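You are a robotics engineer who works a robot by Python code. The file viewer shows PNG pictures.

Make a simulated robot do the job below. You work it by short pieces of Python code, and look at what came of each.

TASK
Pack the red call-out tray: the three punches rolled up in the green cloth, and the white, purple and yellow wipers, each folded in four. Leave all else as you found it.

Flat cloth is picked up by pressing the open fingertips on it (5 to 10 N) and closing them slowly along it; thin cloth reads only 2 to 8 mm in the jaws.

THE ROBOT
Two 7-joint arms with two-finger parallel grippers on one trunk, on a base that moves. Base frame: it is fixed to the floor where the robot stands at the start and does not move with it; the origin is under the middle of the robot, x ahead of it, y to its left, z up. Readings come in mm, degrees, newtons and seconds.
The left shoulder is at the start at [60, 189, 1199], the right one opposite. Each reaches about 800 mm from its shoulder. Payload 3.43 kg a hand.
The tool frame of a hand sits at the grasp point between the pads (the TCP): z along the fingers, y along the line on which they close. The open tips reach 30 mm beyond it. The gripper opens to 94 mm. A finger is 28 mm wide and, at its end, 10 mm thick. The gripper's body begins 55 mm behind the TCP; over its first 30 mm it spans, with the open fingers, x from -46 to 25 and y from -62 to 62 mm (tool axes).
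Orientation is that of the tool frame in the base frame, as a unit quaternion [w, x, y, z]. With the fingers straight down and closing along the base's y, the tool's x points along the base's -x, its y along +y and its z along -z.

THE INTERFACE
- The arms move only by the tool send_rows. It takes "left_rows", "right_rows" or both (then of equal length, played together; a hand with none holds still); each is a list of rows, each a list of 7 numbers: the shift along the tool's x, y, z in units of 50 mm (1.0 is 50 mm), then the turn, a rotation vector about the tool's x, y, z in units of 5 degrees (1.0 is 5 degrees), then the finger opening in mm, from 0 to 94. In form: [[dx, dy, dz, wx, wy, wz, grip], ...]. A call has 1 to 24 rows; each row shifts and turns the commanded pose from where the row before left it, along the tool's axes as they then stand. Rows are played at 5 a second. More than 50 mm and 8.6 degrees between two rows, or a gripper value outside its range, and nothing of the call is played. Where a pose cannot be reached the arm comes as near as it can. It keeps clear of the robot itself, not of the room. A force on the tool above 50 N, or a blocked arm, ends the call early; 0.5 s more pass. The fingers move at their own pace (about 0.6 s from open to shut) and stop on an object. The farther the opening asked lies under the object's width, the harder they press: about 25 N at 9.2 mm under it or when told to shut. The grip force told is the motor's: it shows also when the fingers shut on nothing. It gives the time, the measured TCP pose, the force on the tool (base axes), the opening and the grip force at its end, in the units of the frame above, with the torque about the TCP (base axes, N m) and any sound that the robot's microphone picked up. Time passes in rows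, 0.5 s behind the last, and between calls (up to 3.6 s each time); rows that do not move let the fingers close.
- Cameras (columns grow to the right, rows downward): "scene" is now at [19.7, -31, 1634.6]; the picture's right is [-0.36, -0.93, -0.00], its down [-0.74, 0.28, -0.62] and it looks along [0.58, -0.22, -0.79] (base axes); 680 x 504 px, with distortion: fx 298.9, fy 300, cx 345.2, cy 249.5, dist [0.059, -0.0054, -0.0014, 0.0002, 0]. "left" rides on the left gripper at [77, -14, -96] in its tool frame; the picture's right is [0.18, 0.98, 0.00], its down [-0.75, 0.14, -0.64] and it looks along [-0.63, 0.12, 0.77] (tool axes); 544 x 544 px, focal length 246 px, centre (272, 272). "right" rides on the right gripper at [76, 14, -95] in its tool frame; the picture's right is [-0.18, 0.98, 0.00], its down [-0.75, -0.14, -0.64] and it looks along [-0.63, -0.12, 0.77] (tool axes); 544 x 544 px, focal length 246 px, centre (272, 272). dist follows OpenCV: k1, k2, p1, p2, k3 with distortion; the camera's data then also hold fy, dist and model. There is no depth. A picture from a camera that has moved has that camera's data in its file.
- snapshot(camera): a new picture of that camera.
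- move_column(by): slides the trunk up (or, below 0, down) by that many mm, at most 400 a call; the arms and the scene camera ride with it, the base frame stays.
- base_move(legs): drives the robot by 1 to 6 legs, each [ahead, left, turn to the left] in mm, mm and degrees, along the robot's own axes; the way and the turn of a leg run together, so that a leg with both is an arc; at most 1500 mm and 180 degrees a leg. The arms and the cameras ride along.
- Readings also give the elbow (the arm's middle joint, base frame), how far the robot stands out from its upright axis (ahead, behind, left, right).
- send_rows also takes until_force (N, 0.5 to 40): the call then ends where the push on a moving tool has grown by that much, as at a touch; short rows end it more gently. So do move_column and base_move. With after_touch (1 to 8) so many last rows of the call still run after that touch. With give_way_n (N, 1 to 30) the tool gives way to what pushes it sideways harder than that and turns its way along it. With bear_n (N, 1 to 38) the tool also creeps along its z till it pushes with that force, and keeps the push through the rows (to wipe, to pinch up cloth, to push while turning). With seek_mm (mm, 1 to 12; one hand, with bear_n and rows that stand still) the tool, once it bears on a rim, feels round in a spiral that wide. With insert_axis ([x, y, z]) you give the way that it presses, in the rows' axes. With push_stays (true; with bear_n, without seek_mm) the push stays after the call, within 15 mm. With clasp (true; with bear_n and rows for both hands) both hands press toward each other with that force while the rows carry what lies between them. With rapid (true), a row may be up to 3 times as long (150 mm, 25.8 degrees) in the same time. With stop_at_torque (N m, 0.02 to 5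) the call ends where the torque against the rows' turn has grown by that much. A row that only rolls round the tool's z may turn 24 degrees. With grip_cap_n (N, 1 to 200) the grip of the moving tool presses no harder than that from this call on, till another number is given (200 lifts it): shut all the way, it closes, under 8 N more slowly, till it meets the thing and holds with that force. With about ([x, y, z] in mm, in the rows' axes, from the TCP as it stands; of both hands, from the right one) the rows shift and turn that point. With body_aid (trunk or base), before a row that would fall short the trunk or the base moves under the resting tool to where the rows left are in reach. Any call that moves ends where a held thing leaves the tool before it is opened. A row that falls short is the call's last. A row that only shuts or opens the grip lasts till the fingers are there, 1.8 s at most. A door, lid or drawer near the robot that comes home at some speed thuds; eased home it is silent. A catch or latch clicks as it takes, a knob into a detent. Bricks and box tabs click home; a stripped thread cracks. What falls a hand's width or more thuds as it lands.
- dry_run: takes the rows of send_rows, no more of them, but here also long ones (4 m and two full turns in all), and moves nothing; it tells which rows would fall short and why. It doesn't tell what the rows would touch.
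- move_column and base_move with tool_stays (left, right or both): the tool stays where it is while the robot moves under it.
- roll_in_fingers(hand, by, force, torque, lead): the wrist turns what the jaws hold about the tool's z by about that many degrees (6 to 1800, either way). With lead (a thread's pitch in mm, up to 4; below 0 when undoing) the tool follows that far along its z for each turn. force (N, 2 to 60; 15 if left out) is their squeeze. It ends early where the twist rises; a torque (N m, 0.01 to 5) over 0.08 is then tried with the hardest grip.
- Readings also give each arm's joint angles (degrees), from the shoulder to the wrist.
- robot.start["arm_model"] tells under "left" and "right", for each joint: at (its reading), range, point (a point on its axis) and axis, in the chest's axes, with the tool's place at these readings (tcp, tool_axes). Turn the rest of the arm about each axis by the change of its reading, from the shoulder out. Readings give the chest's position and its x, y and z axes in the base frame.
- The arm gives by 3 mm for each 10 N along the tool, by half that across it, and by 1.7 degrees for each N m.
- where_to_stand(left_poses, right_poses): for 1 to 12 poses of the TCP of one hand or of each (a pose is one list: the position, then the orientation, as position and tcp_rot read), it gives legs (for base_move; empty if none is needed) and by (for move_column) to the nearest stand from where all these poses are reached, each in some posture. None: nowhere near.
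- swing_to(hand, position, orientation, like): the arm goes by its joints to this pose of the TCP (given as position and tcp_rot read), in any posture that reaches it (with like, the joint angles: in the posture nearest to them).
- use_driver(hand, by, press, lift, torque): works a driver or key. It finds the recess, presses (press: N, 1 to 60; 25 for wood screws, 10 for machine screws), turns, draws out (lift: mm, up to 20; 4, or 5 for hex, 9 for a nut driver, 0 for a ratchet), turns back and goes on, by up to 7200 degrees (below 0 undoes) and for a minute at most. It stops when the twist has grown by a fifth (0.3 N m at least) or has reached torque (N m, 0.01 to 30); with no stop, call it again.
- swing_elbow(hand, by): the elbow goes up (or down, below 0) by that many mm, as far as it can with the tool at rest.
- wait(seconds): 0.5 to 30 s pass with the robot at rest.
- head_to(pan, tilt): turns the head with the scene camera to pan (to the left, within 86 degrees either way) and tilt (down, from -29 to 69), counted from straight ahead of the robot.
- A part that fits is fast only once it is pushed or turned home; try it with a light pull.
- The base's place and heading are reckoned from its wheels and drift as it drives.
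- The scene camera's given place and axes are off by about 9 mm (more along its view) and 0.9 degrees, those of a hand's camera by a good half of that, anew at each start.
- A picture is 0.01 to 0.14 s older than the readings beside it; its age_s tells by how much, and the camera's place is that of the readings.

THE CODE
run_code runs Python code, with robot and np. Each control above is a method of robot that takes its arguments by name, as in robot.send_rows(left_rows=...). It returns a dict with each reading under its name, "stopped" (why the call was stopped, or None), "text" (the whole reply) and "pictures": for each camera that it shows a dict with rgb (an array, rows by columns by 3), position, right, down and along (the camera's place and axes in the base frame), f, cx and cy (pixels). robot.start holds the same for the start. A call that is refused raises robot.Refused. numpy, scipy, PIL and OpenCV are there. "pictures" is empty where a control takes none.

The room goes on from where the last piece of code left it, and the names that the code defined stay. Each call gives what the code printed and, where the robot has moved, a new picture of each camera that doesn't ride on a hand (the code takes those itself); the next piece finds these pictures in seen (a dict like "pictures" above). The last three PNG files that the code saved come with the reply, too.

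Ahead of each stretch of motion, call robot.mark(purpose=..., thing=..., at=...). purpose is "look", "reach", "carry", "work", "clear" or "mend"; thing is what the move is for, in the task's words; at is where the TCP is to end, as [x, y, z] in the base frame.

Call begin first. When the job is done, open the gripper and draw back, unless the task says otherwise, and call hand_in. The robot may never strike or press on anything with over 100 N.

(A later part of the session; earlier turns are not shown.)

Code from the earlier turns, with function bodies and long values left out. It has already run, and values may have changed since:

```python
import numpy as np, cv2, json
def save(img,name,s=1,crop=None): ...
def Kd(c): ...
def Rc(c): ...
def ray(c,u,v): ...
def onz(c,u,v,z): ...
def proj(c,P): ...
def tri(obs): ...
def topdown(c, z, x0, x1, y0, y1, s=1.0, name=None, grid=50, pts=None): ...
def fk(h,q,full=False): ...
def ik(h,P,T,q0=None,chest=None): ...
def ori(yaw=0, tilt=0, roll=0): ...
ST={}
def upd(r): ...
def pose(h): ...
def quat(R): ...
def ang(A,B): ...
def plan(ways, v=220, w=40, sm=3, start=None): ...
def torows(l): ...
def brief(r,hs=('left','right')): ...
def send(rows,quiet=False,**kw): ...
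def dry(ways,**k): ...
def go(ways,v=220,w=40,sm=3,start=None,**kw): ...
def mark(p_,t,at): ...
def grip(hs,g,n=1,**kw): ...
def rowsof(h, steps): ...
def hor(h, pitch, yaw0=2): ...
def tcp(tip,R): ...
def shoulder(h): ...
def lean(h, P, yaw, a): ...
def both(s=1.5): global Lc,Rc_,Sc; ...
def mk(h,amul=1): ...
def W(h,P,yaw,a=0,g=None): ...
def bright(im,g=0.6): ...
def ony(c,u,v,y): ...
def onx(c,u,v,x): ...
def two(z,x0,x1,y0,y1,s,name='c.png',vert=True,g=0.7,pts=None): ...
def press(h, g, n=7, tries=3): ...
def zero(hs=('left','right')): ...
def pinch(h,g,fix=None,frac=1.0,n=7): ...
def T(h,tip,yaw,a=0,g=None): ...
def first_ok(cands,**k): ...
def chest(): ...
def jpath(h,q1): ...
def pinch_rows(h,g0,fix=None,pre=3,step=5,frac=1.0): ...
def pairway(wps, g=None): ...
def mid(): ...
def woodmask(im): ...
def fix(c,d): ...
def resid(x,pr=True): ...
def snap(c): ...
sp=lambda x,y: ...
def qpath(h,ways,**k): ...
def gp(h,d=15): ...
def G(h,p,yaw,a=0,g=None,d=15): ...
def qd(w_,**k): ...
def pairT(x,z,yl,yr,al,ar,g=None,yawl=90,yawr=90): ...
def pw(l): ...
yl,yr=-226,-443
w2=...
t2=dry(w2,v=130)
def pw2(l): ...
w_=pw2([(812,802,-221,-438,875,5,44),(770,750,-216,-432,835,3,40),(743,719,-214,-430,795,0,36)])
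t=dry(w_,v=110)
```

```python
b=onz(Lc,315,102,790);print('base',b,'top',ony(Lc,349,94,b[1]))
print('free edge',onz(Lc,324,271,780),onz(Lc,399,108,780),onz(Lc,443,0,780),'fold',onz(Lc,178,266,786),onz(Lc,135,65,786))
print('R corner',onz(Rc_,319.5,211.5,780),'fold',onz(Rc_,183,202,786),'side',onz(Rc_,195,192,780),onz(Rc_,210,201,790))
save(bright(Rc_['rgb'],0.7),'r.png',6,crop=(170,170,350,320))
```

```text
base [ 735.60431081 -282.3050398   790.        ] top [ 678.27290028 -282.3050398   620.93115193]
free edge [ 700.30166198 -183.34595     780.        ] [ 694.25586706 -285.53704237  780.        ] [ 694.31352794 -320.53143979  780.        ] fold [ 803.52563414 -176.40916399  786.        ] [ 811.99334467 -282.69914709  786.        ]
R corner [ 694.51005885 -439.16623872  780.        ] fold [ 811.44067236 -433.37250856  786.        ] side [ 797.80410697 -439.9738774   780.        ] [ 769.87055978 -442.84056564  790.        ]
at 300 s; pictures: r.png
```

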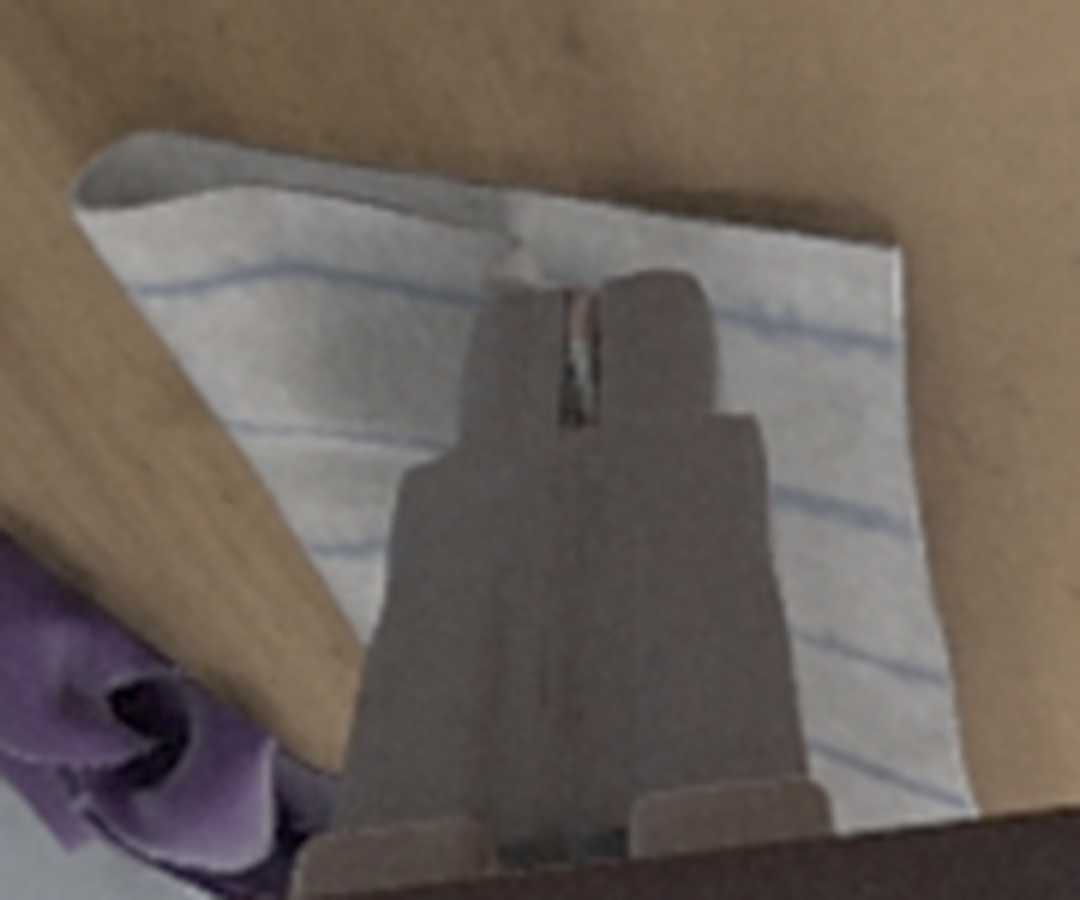

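```python
PL,RL=pose('left');PR,RR=pose('right')
w_={'left':[(PL+[-3,0,0],RL,24),(PL+[-22,2,8],RL,34),(PL+[-28,10,70],RL,34)],
    'right':[(PR+[-4,0,4],RR,18),(PR+[-24,-3,18],RR,28),(PR+[-15,-15,85],RR,34)]}
t=dry(w_,v=[40,70,150],sm=2)
if 'short' not in t:
    mark('clear','white wiper',w_['right'][-1][0]);r=go(w_,v=[12,70,150],sm=2)
    both(2);save(Sc['rgb'],'s.png',7,crop=(270,200,410,310))
```

```text
6 rows: every row is in reach
  left [715.4, -203.5, 894.2] F [3.6, -1.6, 3.1] w 33.0 g 0.0 q [-8, 28, 46, 88, 0, 17, 97]
  right [687.2, -450.1, 905.4] F [-2.0, 0.5, -0.7] w 33.0 g 0.1 q [-12, 43, 27, 130, -2, -56, -74]
  t 302.1 stopped: None chest z 1200.0 ["left joints allow a turn about the tool's z of: [270.0, -70.0]", "right joints allow a turn about the tool's z of: [240.0, -90.0]"]
  n 8 err {'left': ([0.4, 0.7, -0.3], np.float64(0.1)), 'right': ([-0.4, -0.9, -0.1], np.float64(0.2))}
at 302 s; pictures: scene, l.png, r.png, s.png
```

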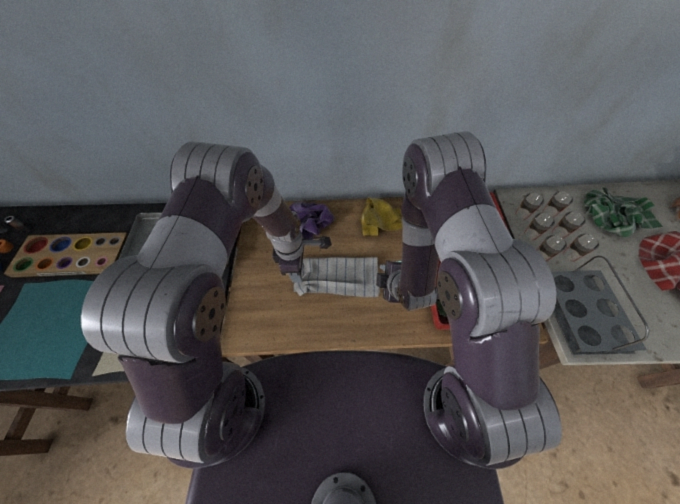

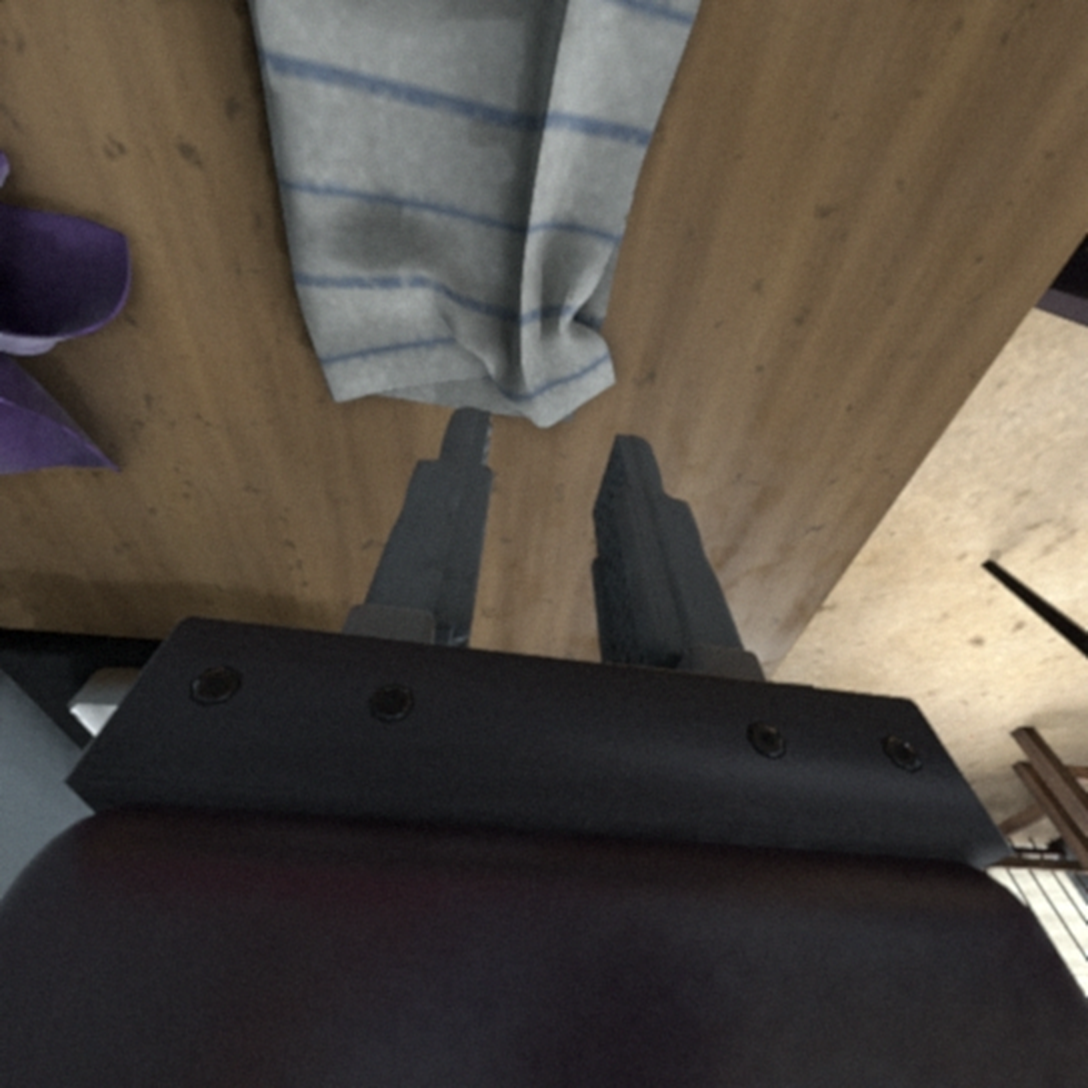

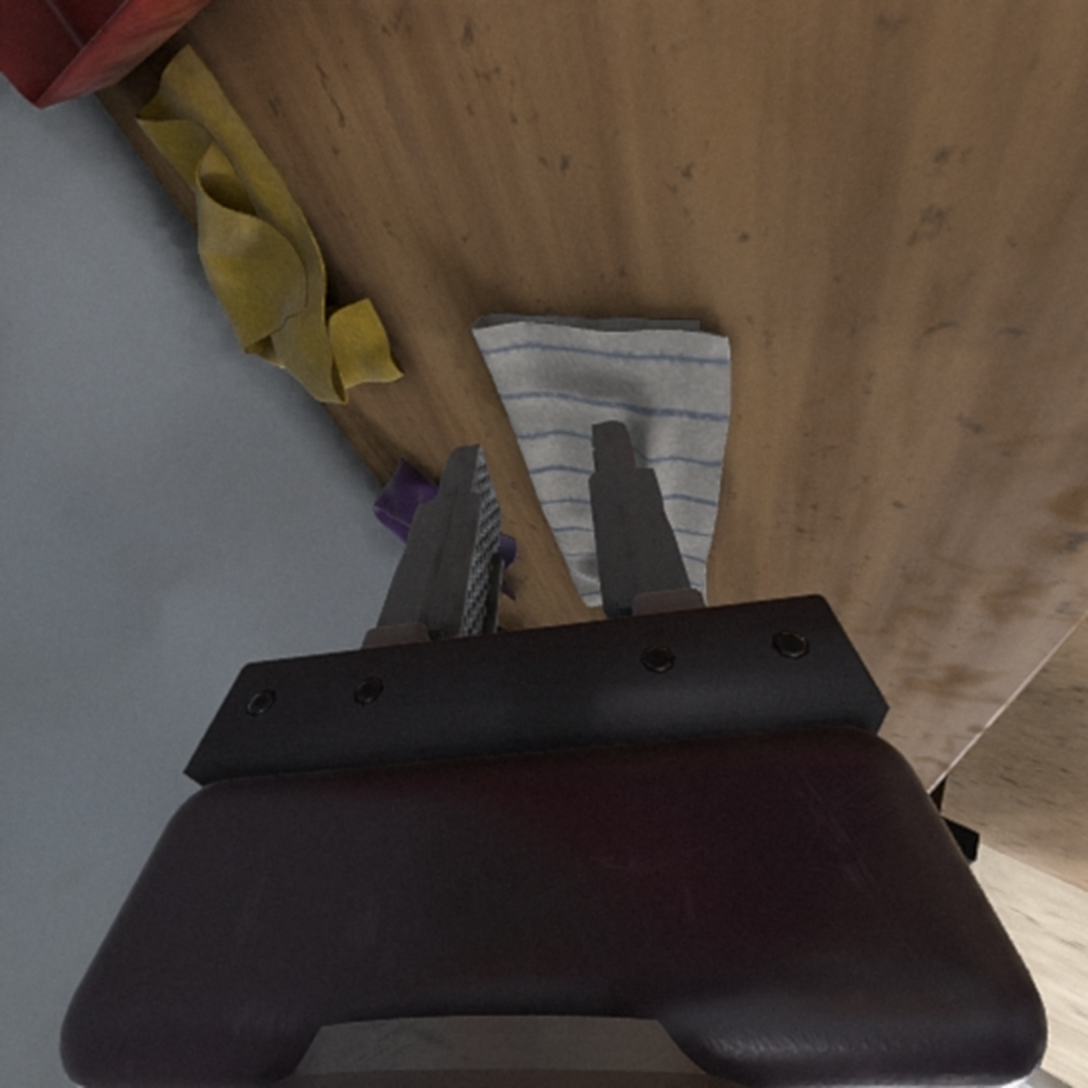

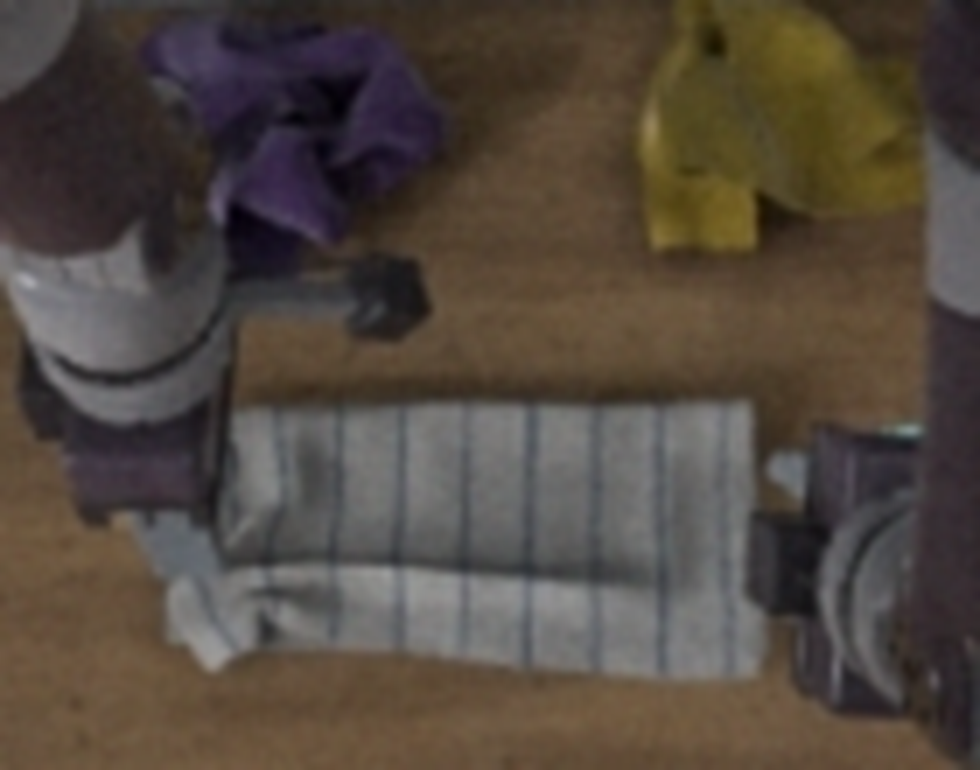

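```python
two(783,640,850,-500,-130,2.6)
save(bright(Lc['rgb'],0.7),'l.png',5,crop=(130,60,360,240))
```

```text
at 302 s; pictures: c.png, l.png
```

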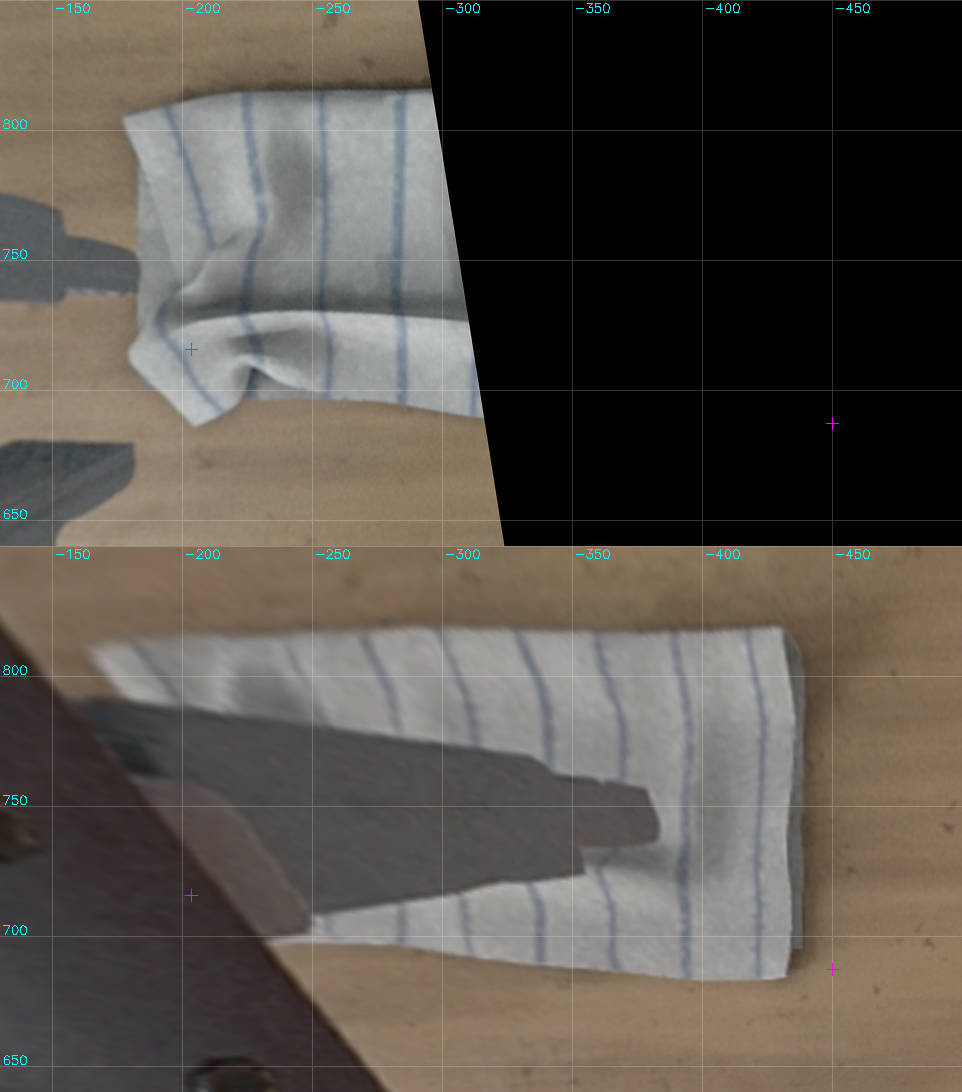

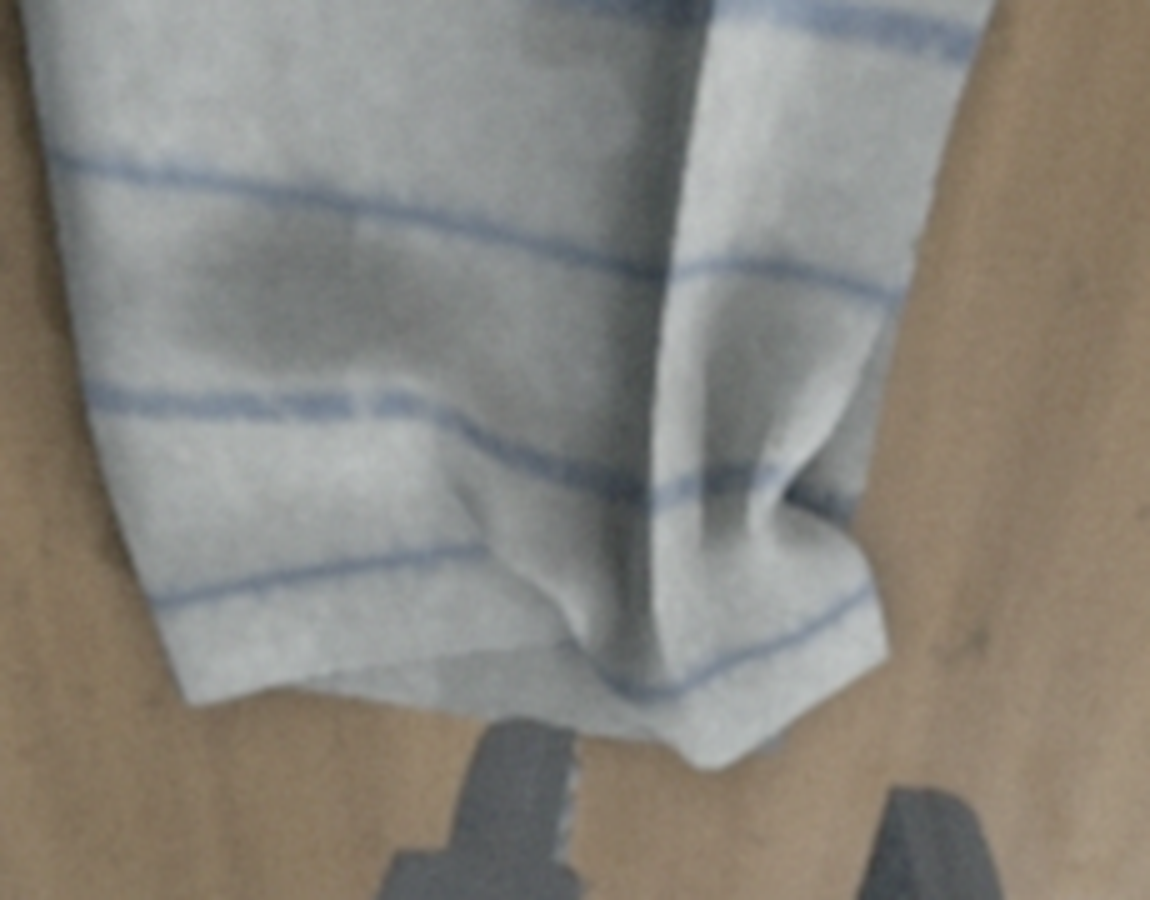

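```python
Rp=ori(0,0,4);Pp=np.array([750,-427,862.])
print(Rp[:,1],Rp[:,2])
c1={'right':[W('right',[735,-445,900],45,15,34),(Pp,ori(0),34)]}
print(qd(c1,w=42))
q0=np.array(ST['right_joint angles'],float)
q1,e=ik('right',Pp,ori(0),np.array([-14,45,35,90,0,12,14.]),chest());print(q1,e);print(jpath('right',q1))
```

```text
[0.         0.99756405 0.06975647] [ 0.          0.06975647 -0.99756405]
right hand would fall short: row 10, 12, 13 (row 10: the arm can't take that pose from this posture; short by 3.0 mm and 3.0 degrees; another posture of the arm reaches the last pose; with body_aid the robot looks for a place from which the rows are in reach)
[-14.2  46.6  30.3  84.4   0.2  18.7  14.1] 0.0
[[ 687. -446.  907.]
 [ 698. -445.  891.]
 [ 707. -443.  877.]
 [ 716. -441.  867.]
 [ 725. -438.  860.]
 [ 732. -436.  856.]
 [ 739. -433.  855.]
 [ 745. -430.  857.]
 [ 750. -427.  862.]]
at 302 s; pictures: scene
```

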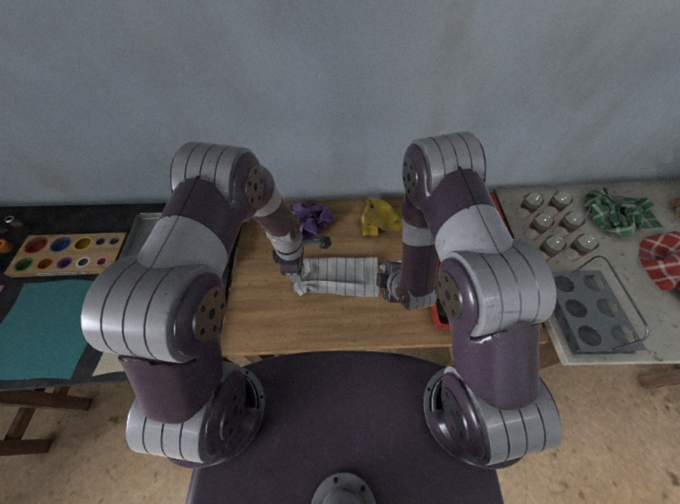

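```python
Pp=np.array([750,-429,866.])
q1,e=ik('right',Pp,Rp,np.array([-14,45,32,85,0,18,14.]),chest());print(q1,e)
mark('reach','white wiper',[750,-426,812])
def swing(h,P,R,q): 
    r=upd(robot.swing_to(hand=h,position=[float(x) for x in P],orientation=[float(x) for x in quat(R)],like=[float(x) for x in q]));brief(r,[h]);return r
swing('right',Pp,Rp,q1)
both(2)
topdown(dict(Rc_,rgb=bright(Rc_['rgb'],0.7)),782,650,850,-500,-300,4,'c.png',grid=20,pts=[gp('right',30)])
```

```text
[-11.9  43.9  33.9  83.1  12.5  18.7   0.1] 0.0
  right [749.9, -428.8, 865.9] F [-1.7, -0.1, -2.8] w 33.0 g 0.1 q [-13, 55, 11, 99, 16, 15, -3]
  t 304.0 stopped: None chest z 1200.1 []
at 304 s; pictures: scene, l.png, r.png, c.png
```

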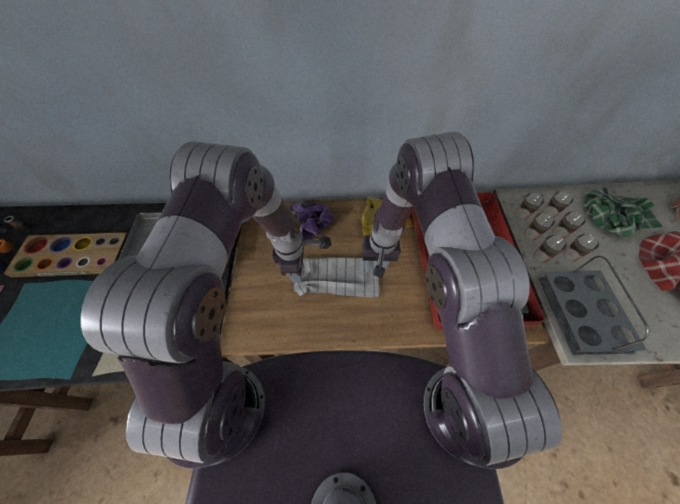

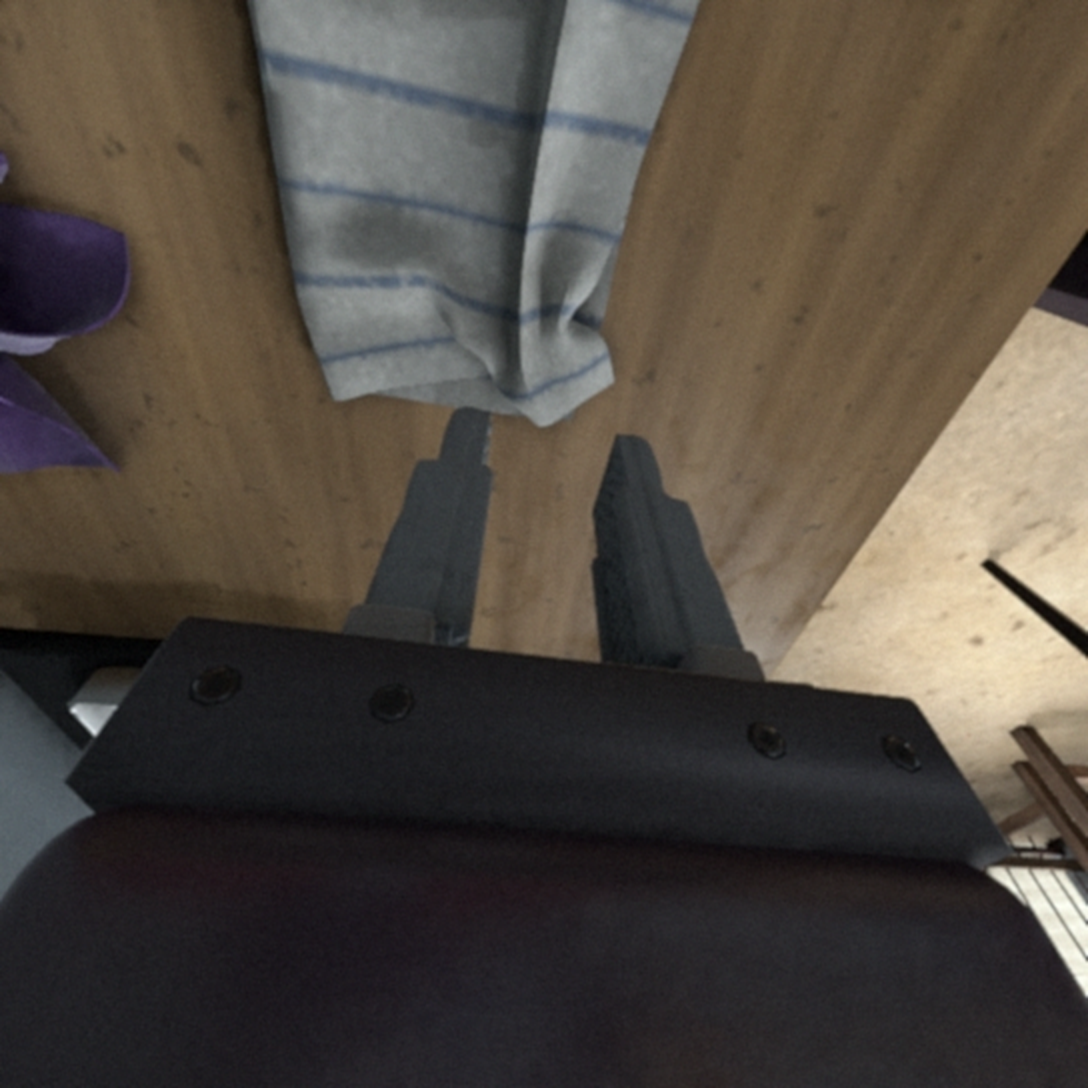

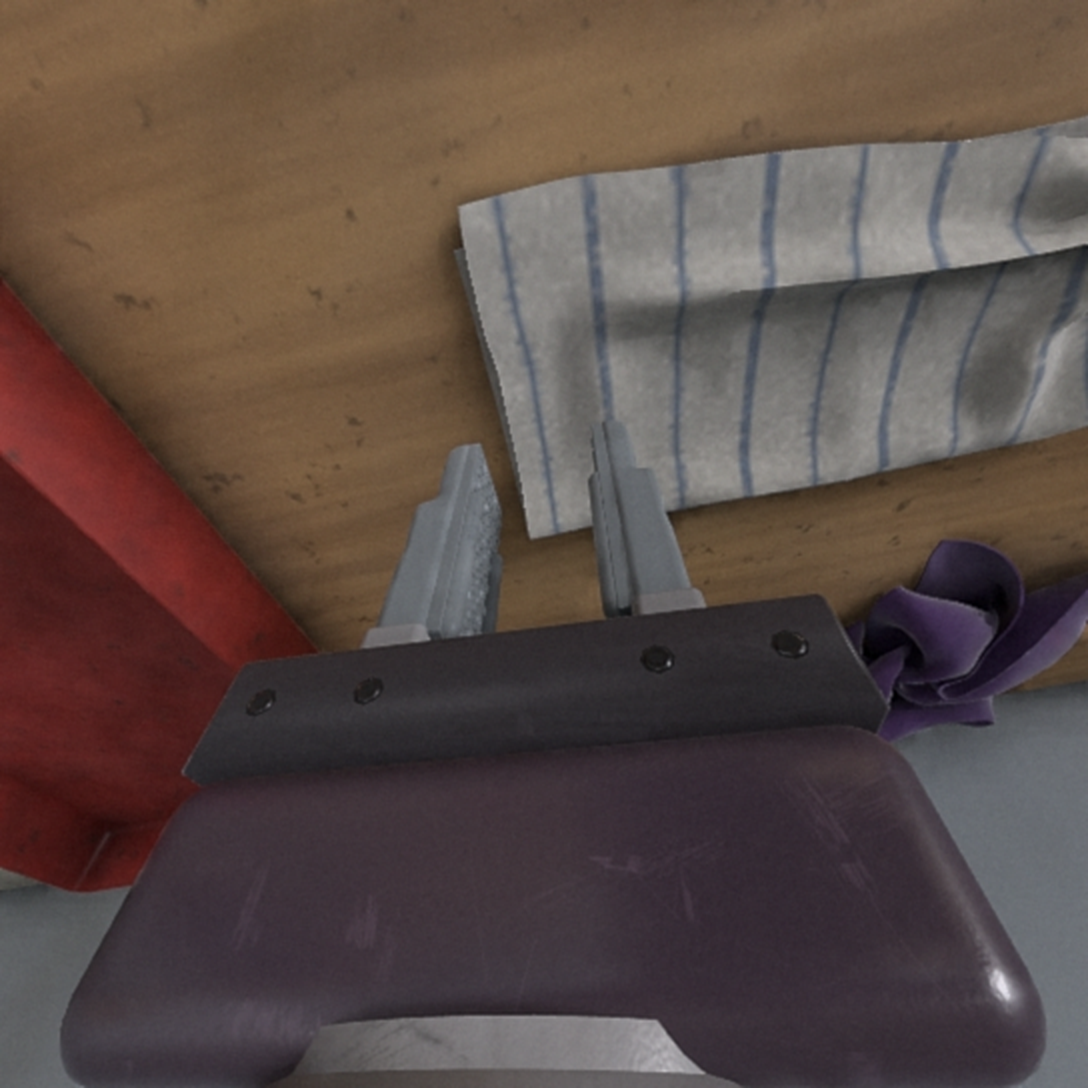

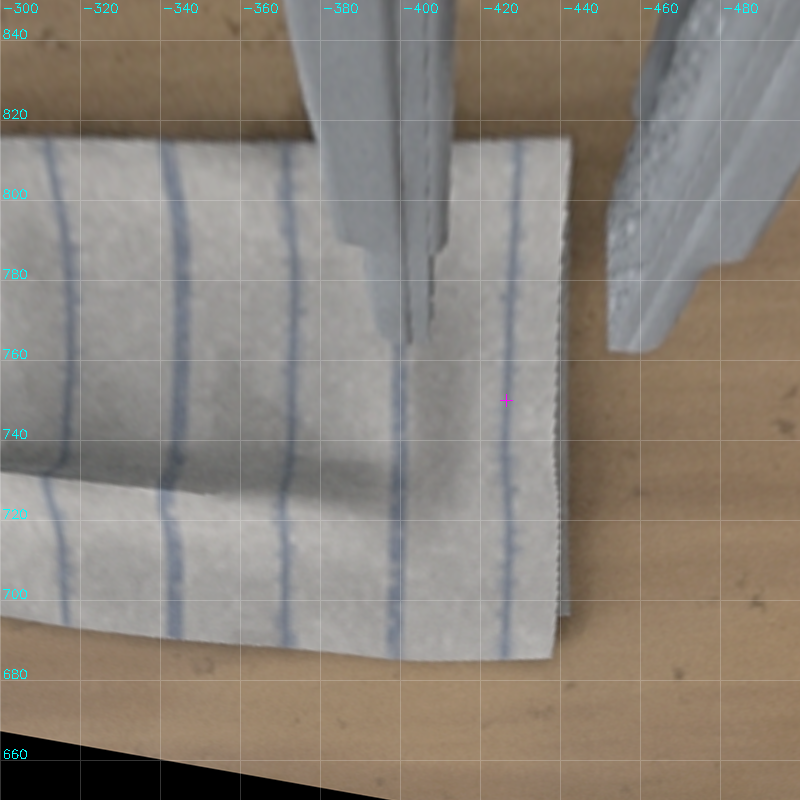

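```python
r=go({'right':[(tcp([754,-429,786],Rp),Rp,33)]},v=90,sm=2)
zero(['right'])
w=pinch('right',33,fix=[0,1,0],frac=1.0,n=6);print(w)
Rc_=snap('right');save(bright(Rc_['rgb'],0.7),'r.png',4,crop=(150,100,400,330))
```

```text
right [754.2, -431.5, 815.7] F [-1.0, 0.5, -2.0] w 33.0 g 0.0 q [-12, 63, 12, 91, 18, 13, -6]
  t 305.3 stopped: None chest z 1200.1 ["right joints allow a turn about the tool's z of: [180.0, -170.0]"]
  n 4 err {'right': ([0.2, -0.4, -0.2], np.float64(0.3))}
  right [754.0, -430.8, 811.6] F [-0.9, -0.1, 7.2] w 32.8 g 0.0 q [-12, 64, 12, 91, 17, 13, -5]
  t 306.2 stopped: None chest z 1200.5 ["right joints allow a turn about the tool's z of: [180.0, -170.0]"]
  right [754.8, -415.6, 811.7] F [-1.2, -1.8, 5.5] w 4.2 g 4.1 q [-14, 65, 12, 90, 17, 13, -3]
  t 307.7 stopped: None chest z 1200.3 ["right joints allow a turn about the tool's z of: [180.0, -170.0]"]
4.2
at 308 s; pictures: scene, r.png
```

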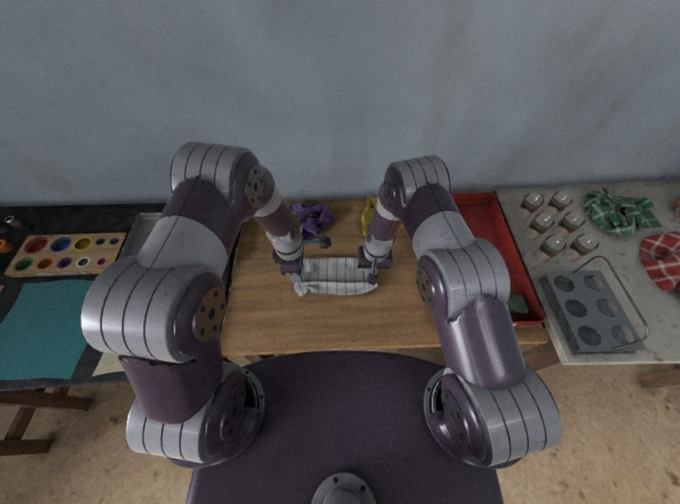

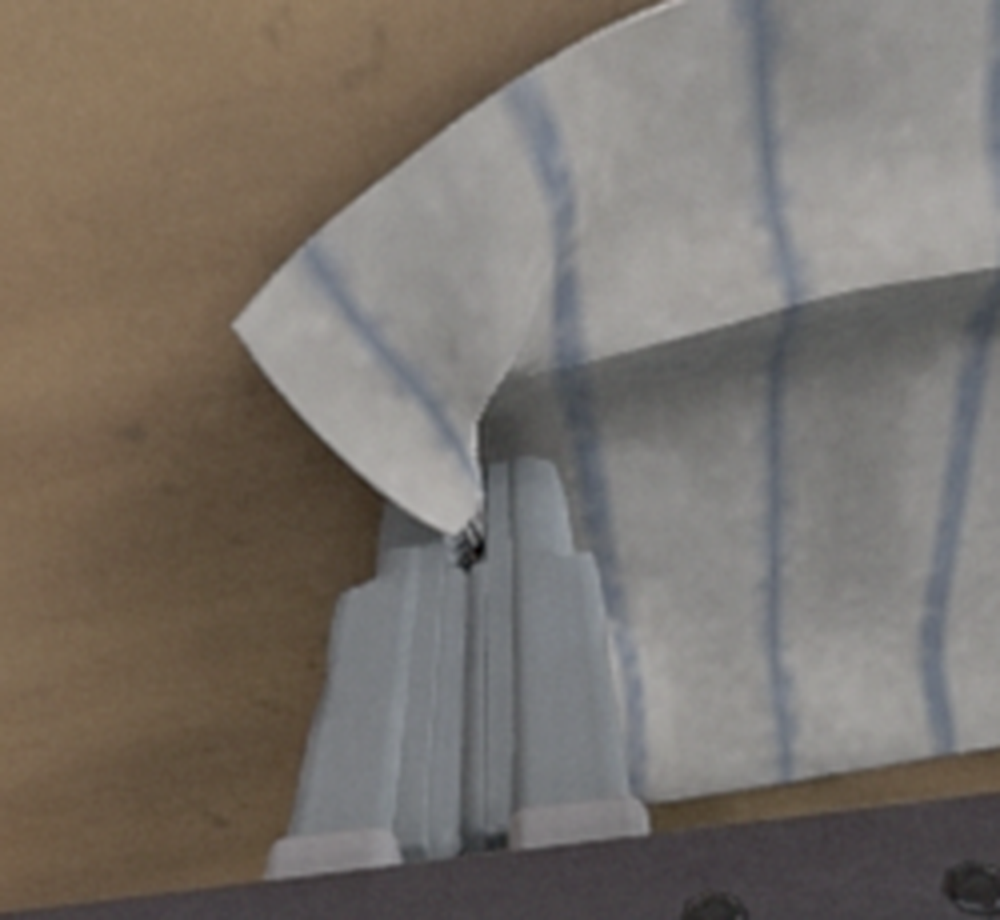

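```python
P,R=pose('right')
w_={'right':[(P+[0,2,25],R,0),T('right',[765,-385,930],10,0),T('right',[790,-430,1050],50,10),T('right',[830,-540,1085],92,15)]}
t=dry(w_,v=[70,170,170,170],w=45)
if 'short' not in t:
    mark('carry','white wiper',w_['right'][-1][0]);r=go(w_,v=[70,170,170,170],w=45)
    both(2);save(Sc['rgb'],'s.png',4,crop=(300,130,540,340))
```

```text
17 rows: every row is in reach
Traceback (most recent call last):
  File "code103", line 6, in <module>
    mark('carry','white wiper',w_['right'][-1][0]);r=go(w_,v=[70,170,170,170],w=45)
                                                     ~~^^^^^^^^^^^^^^^^^^^^^^^^^^^^
  File "code8", line 59, in go
    o=plan(ways,v,w,sm,start);r=send({h:torows(o[h]) for h in o},**kw)
                                ~~~~^^^^^^^^^^^^^^^^^^^^^^^^^^^^^^^^^^
  File "code8", line 48, in send
    r=upd(robot.send_rows(**{h+'_rows':rows[h][i:i+m] for h in rows},**kw))
          ~~~~~~~~~~~~~~~^^^^^^^^^^^^^^^^^^^^^^^^^^^^^^^^^^^^^^^^^^^^^^^^^
Refused: row 9 steps farther than a row can; nothing moved
at 308 s; pictures: scene
```

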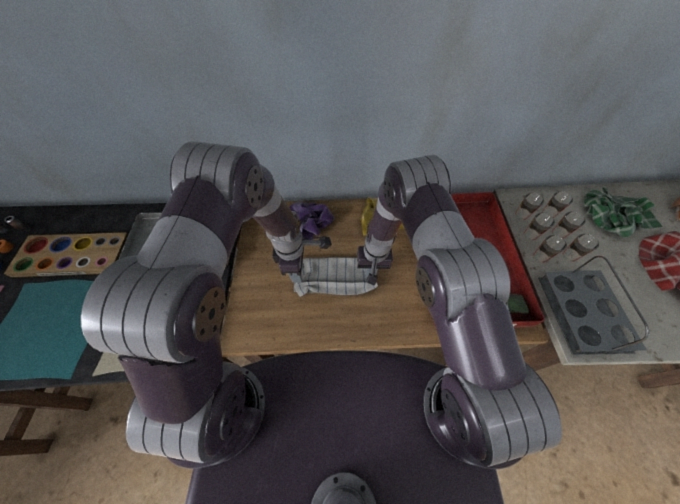

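```python
r=go(w_,v=[70,170,170,170],w=40)
both(2);save(Sc['rgb'],'s.png',4,crop=(300,130,540,340))
```

```text
right [821.0, -541.4, 1111.3] F [-0.9, 0.1, -0.1] w 3.7 g 3.8 q [2, 27, 1, 103, 1, 33, -94]
  t 312.1 stopped: None chest z 1200.1 ["right joints allow a turn about the tool's z of: [260.0, -80.0]"]
  n 19 err {'right': ([-1.2, -1.6, -2.7], np.float64(0.4))}
at 313 s; pictures: scene, l.png, r.png, s.png
```

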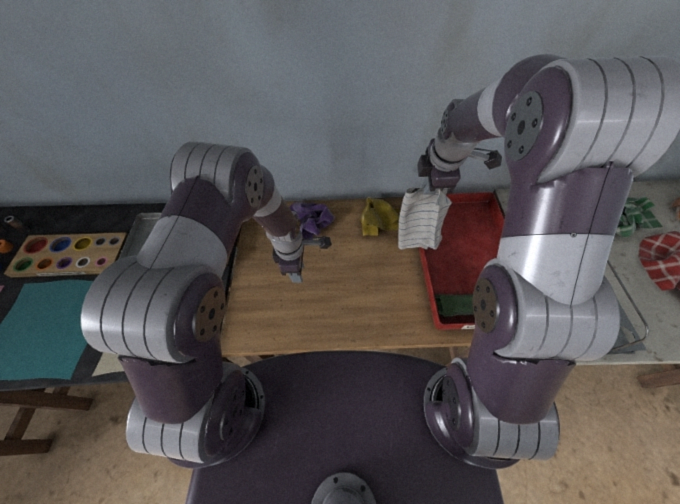

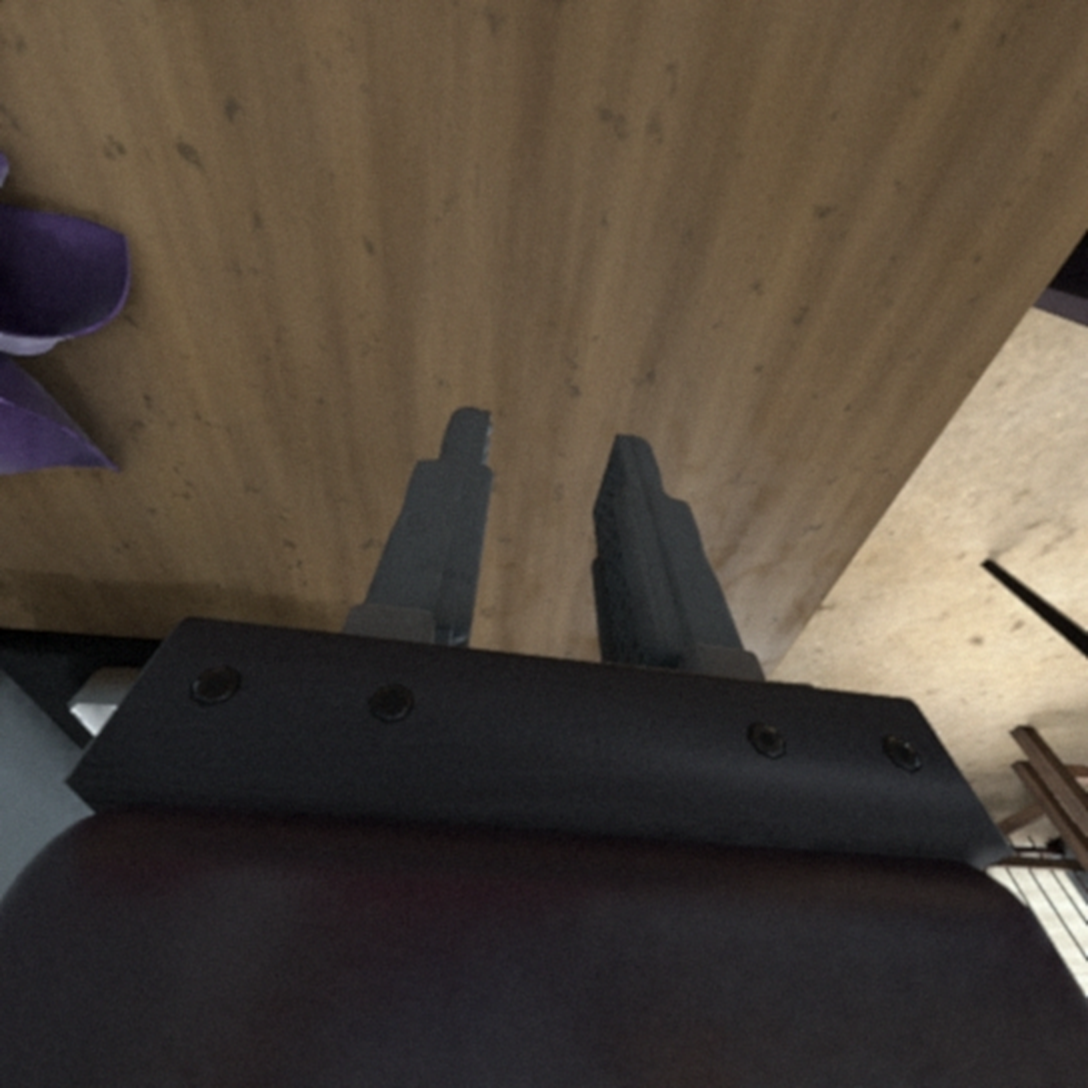

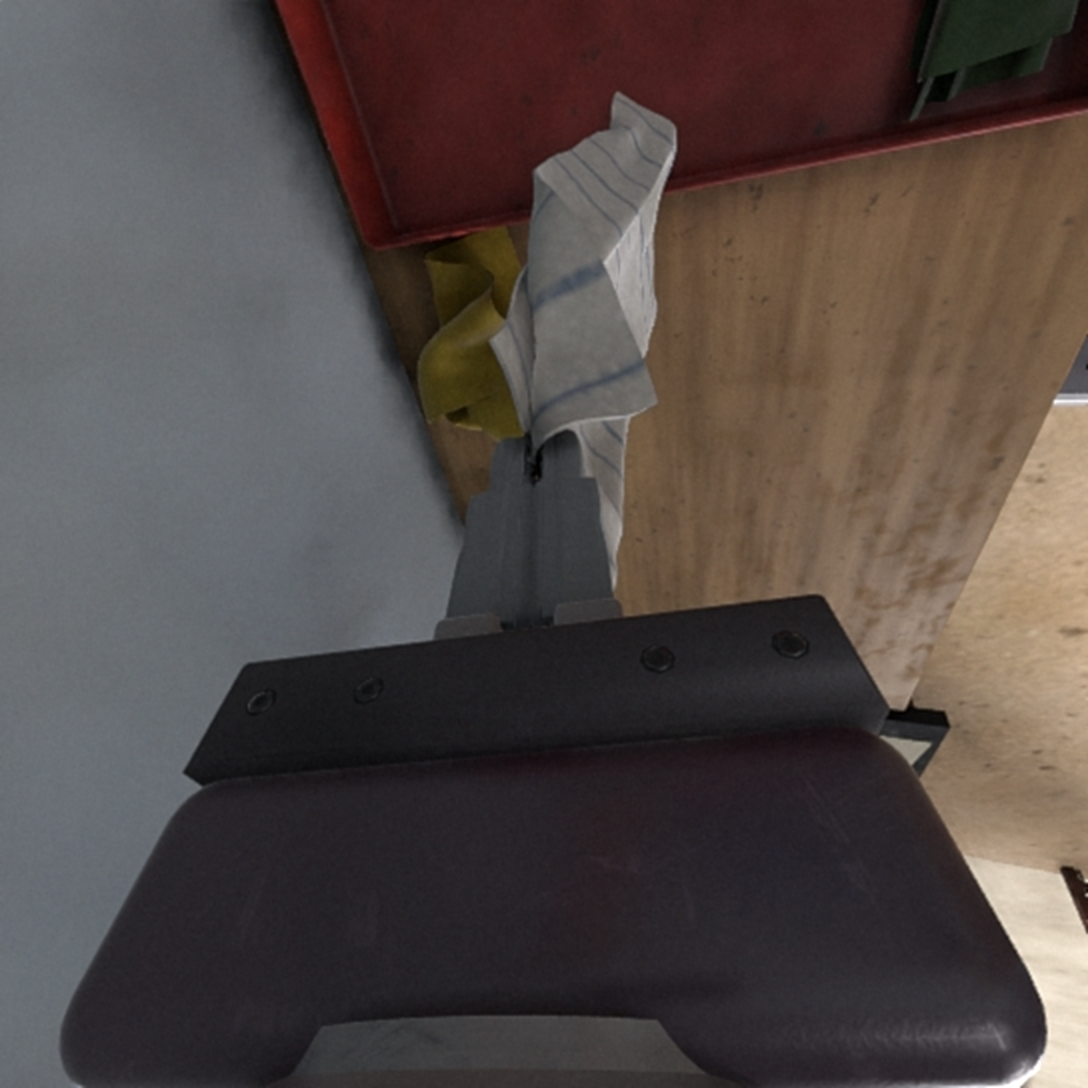

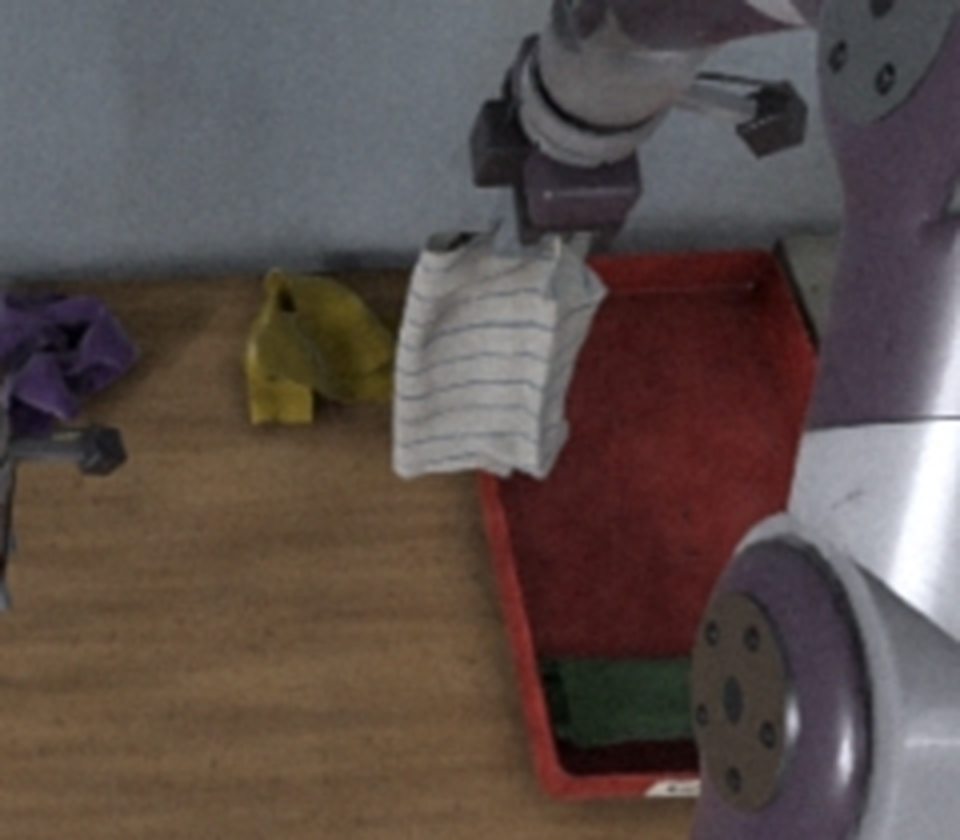

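```python
save(bright(Sc['rgb'],0.8),'s.png',10,crop=(385,175,470,260))
save(bright(Rc_['rgb'],0.7),'r.png',4,crop=(220,30,370,310))
topdown(dict(Sc,rgb=bright(Sc['rgb'],0.7)),783,560,1100,-900,-540,2,'c.png',grid=50)
print('bottom left',tri([(Rc_,308,292),(Sc,300+397/4,130+477/4)]))
print('bottom right',tri([(Rc_,309,46),(Sc,300+567/4,130+440/4)]),tri([(Rc_,338,63),(Sc,300+545/4,130+477/4)]))
print('floor far',onz(Rc_,198,113,783),onz(Rc_,162,2,783),onz(Sc,300+752/4,130+287/4,783))
print('rim',onz(Rc_,188,123,821),onz(Rc_,543,54,821))
```

```text
bottom left (array([ 773.1, -462. , 1006.7]), [56.1, 56.1])
bottom right (array([ 830.8, -631.1,  867.3]), [3.9, 3.9]) (array([ 803.4, -612.9,  857.9]), [3.2, 3.2])
floor far [1026.01013609 -580.20955685  783.        ] [1030.85059333 -703.37792144  783.        ] [1048.86953222 -861.78241954  783.        ]
rim [1025.50824424 -573.20683772  821.        ] [ 612.59372787 -586.54278538  821.        ]
at 313 s; pictures: s.png, r.png, c.png
```

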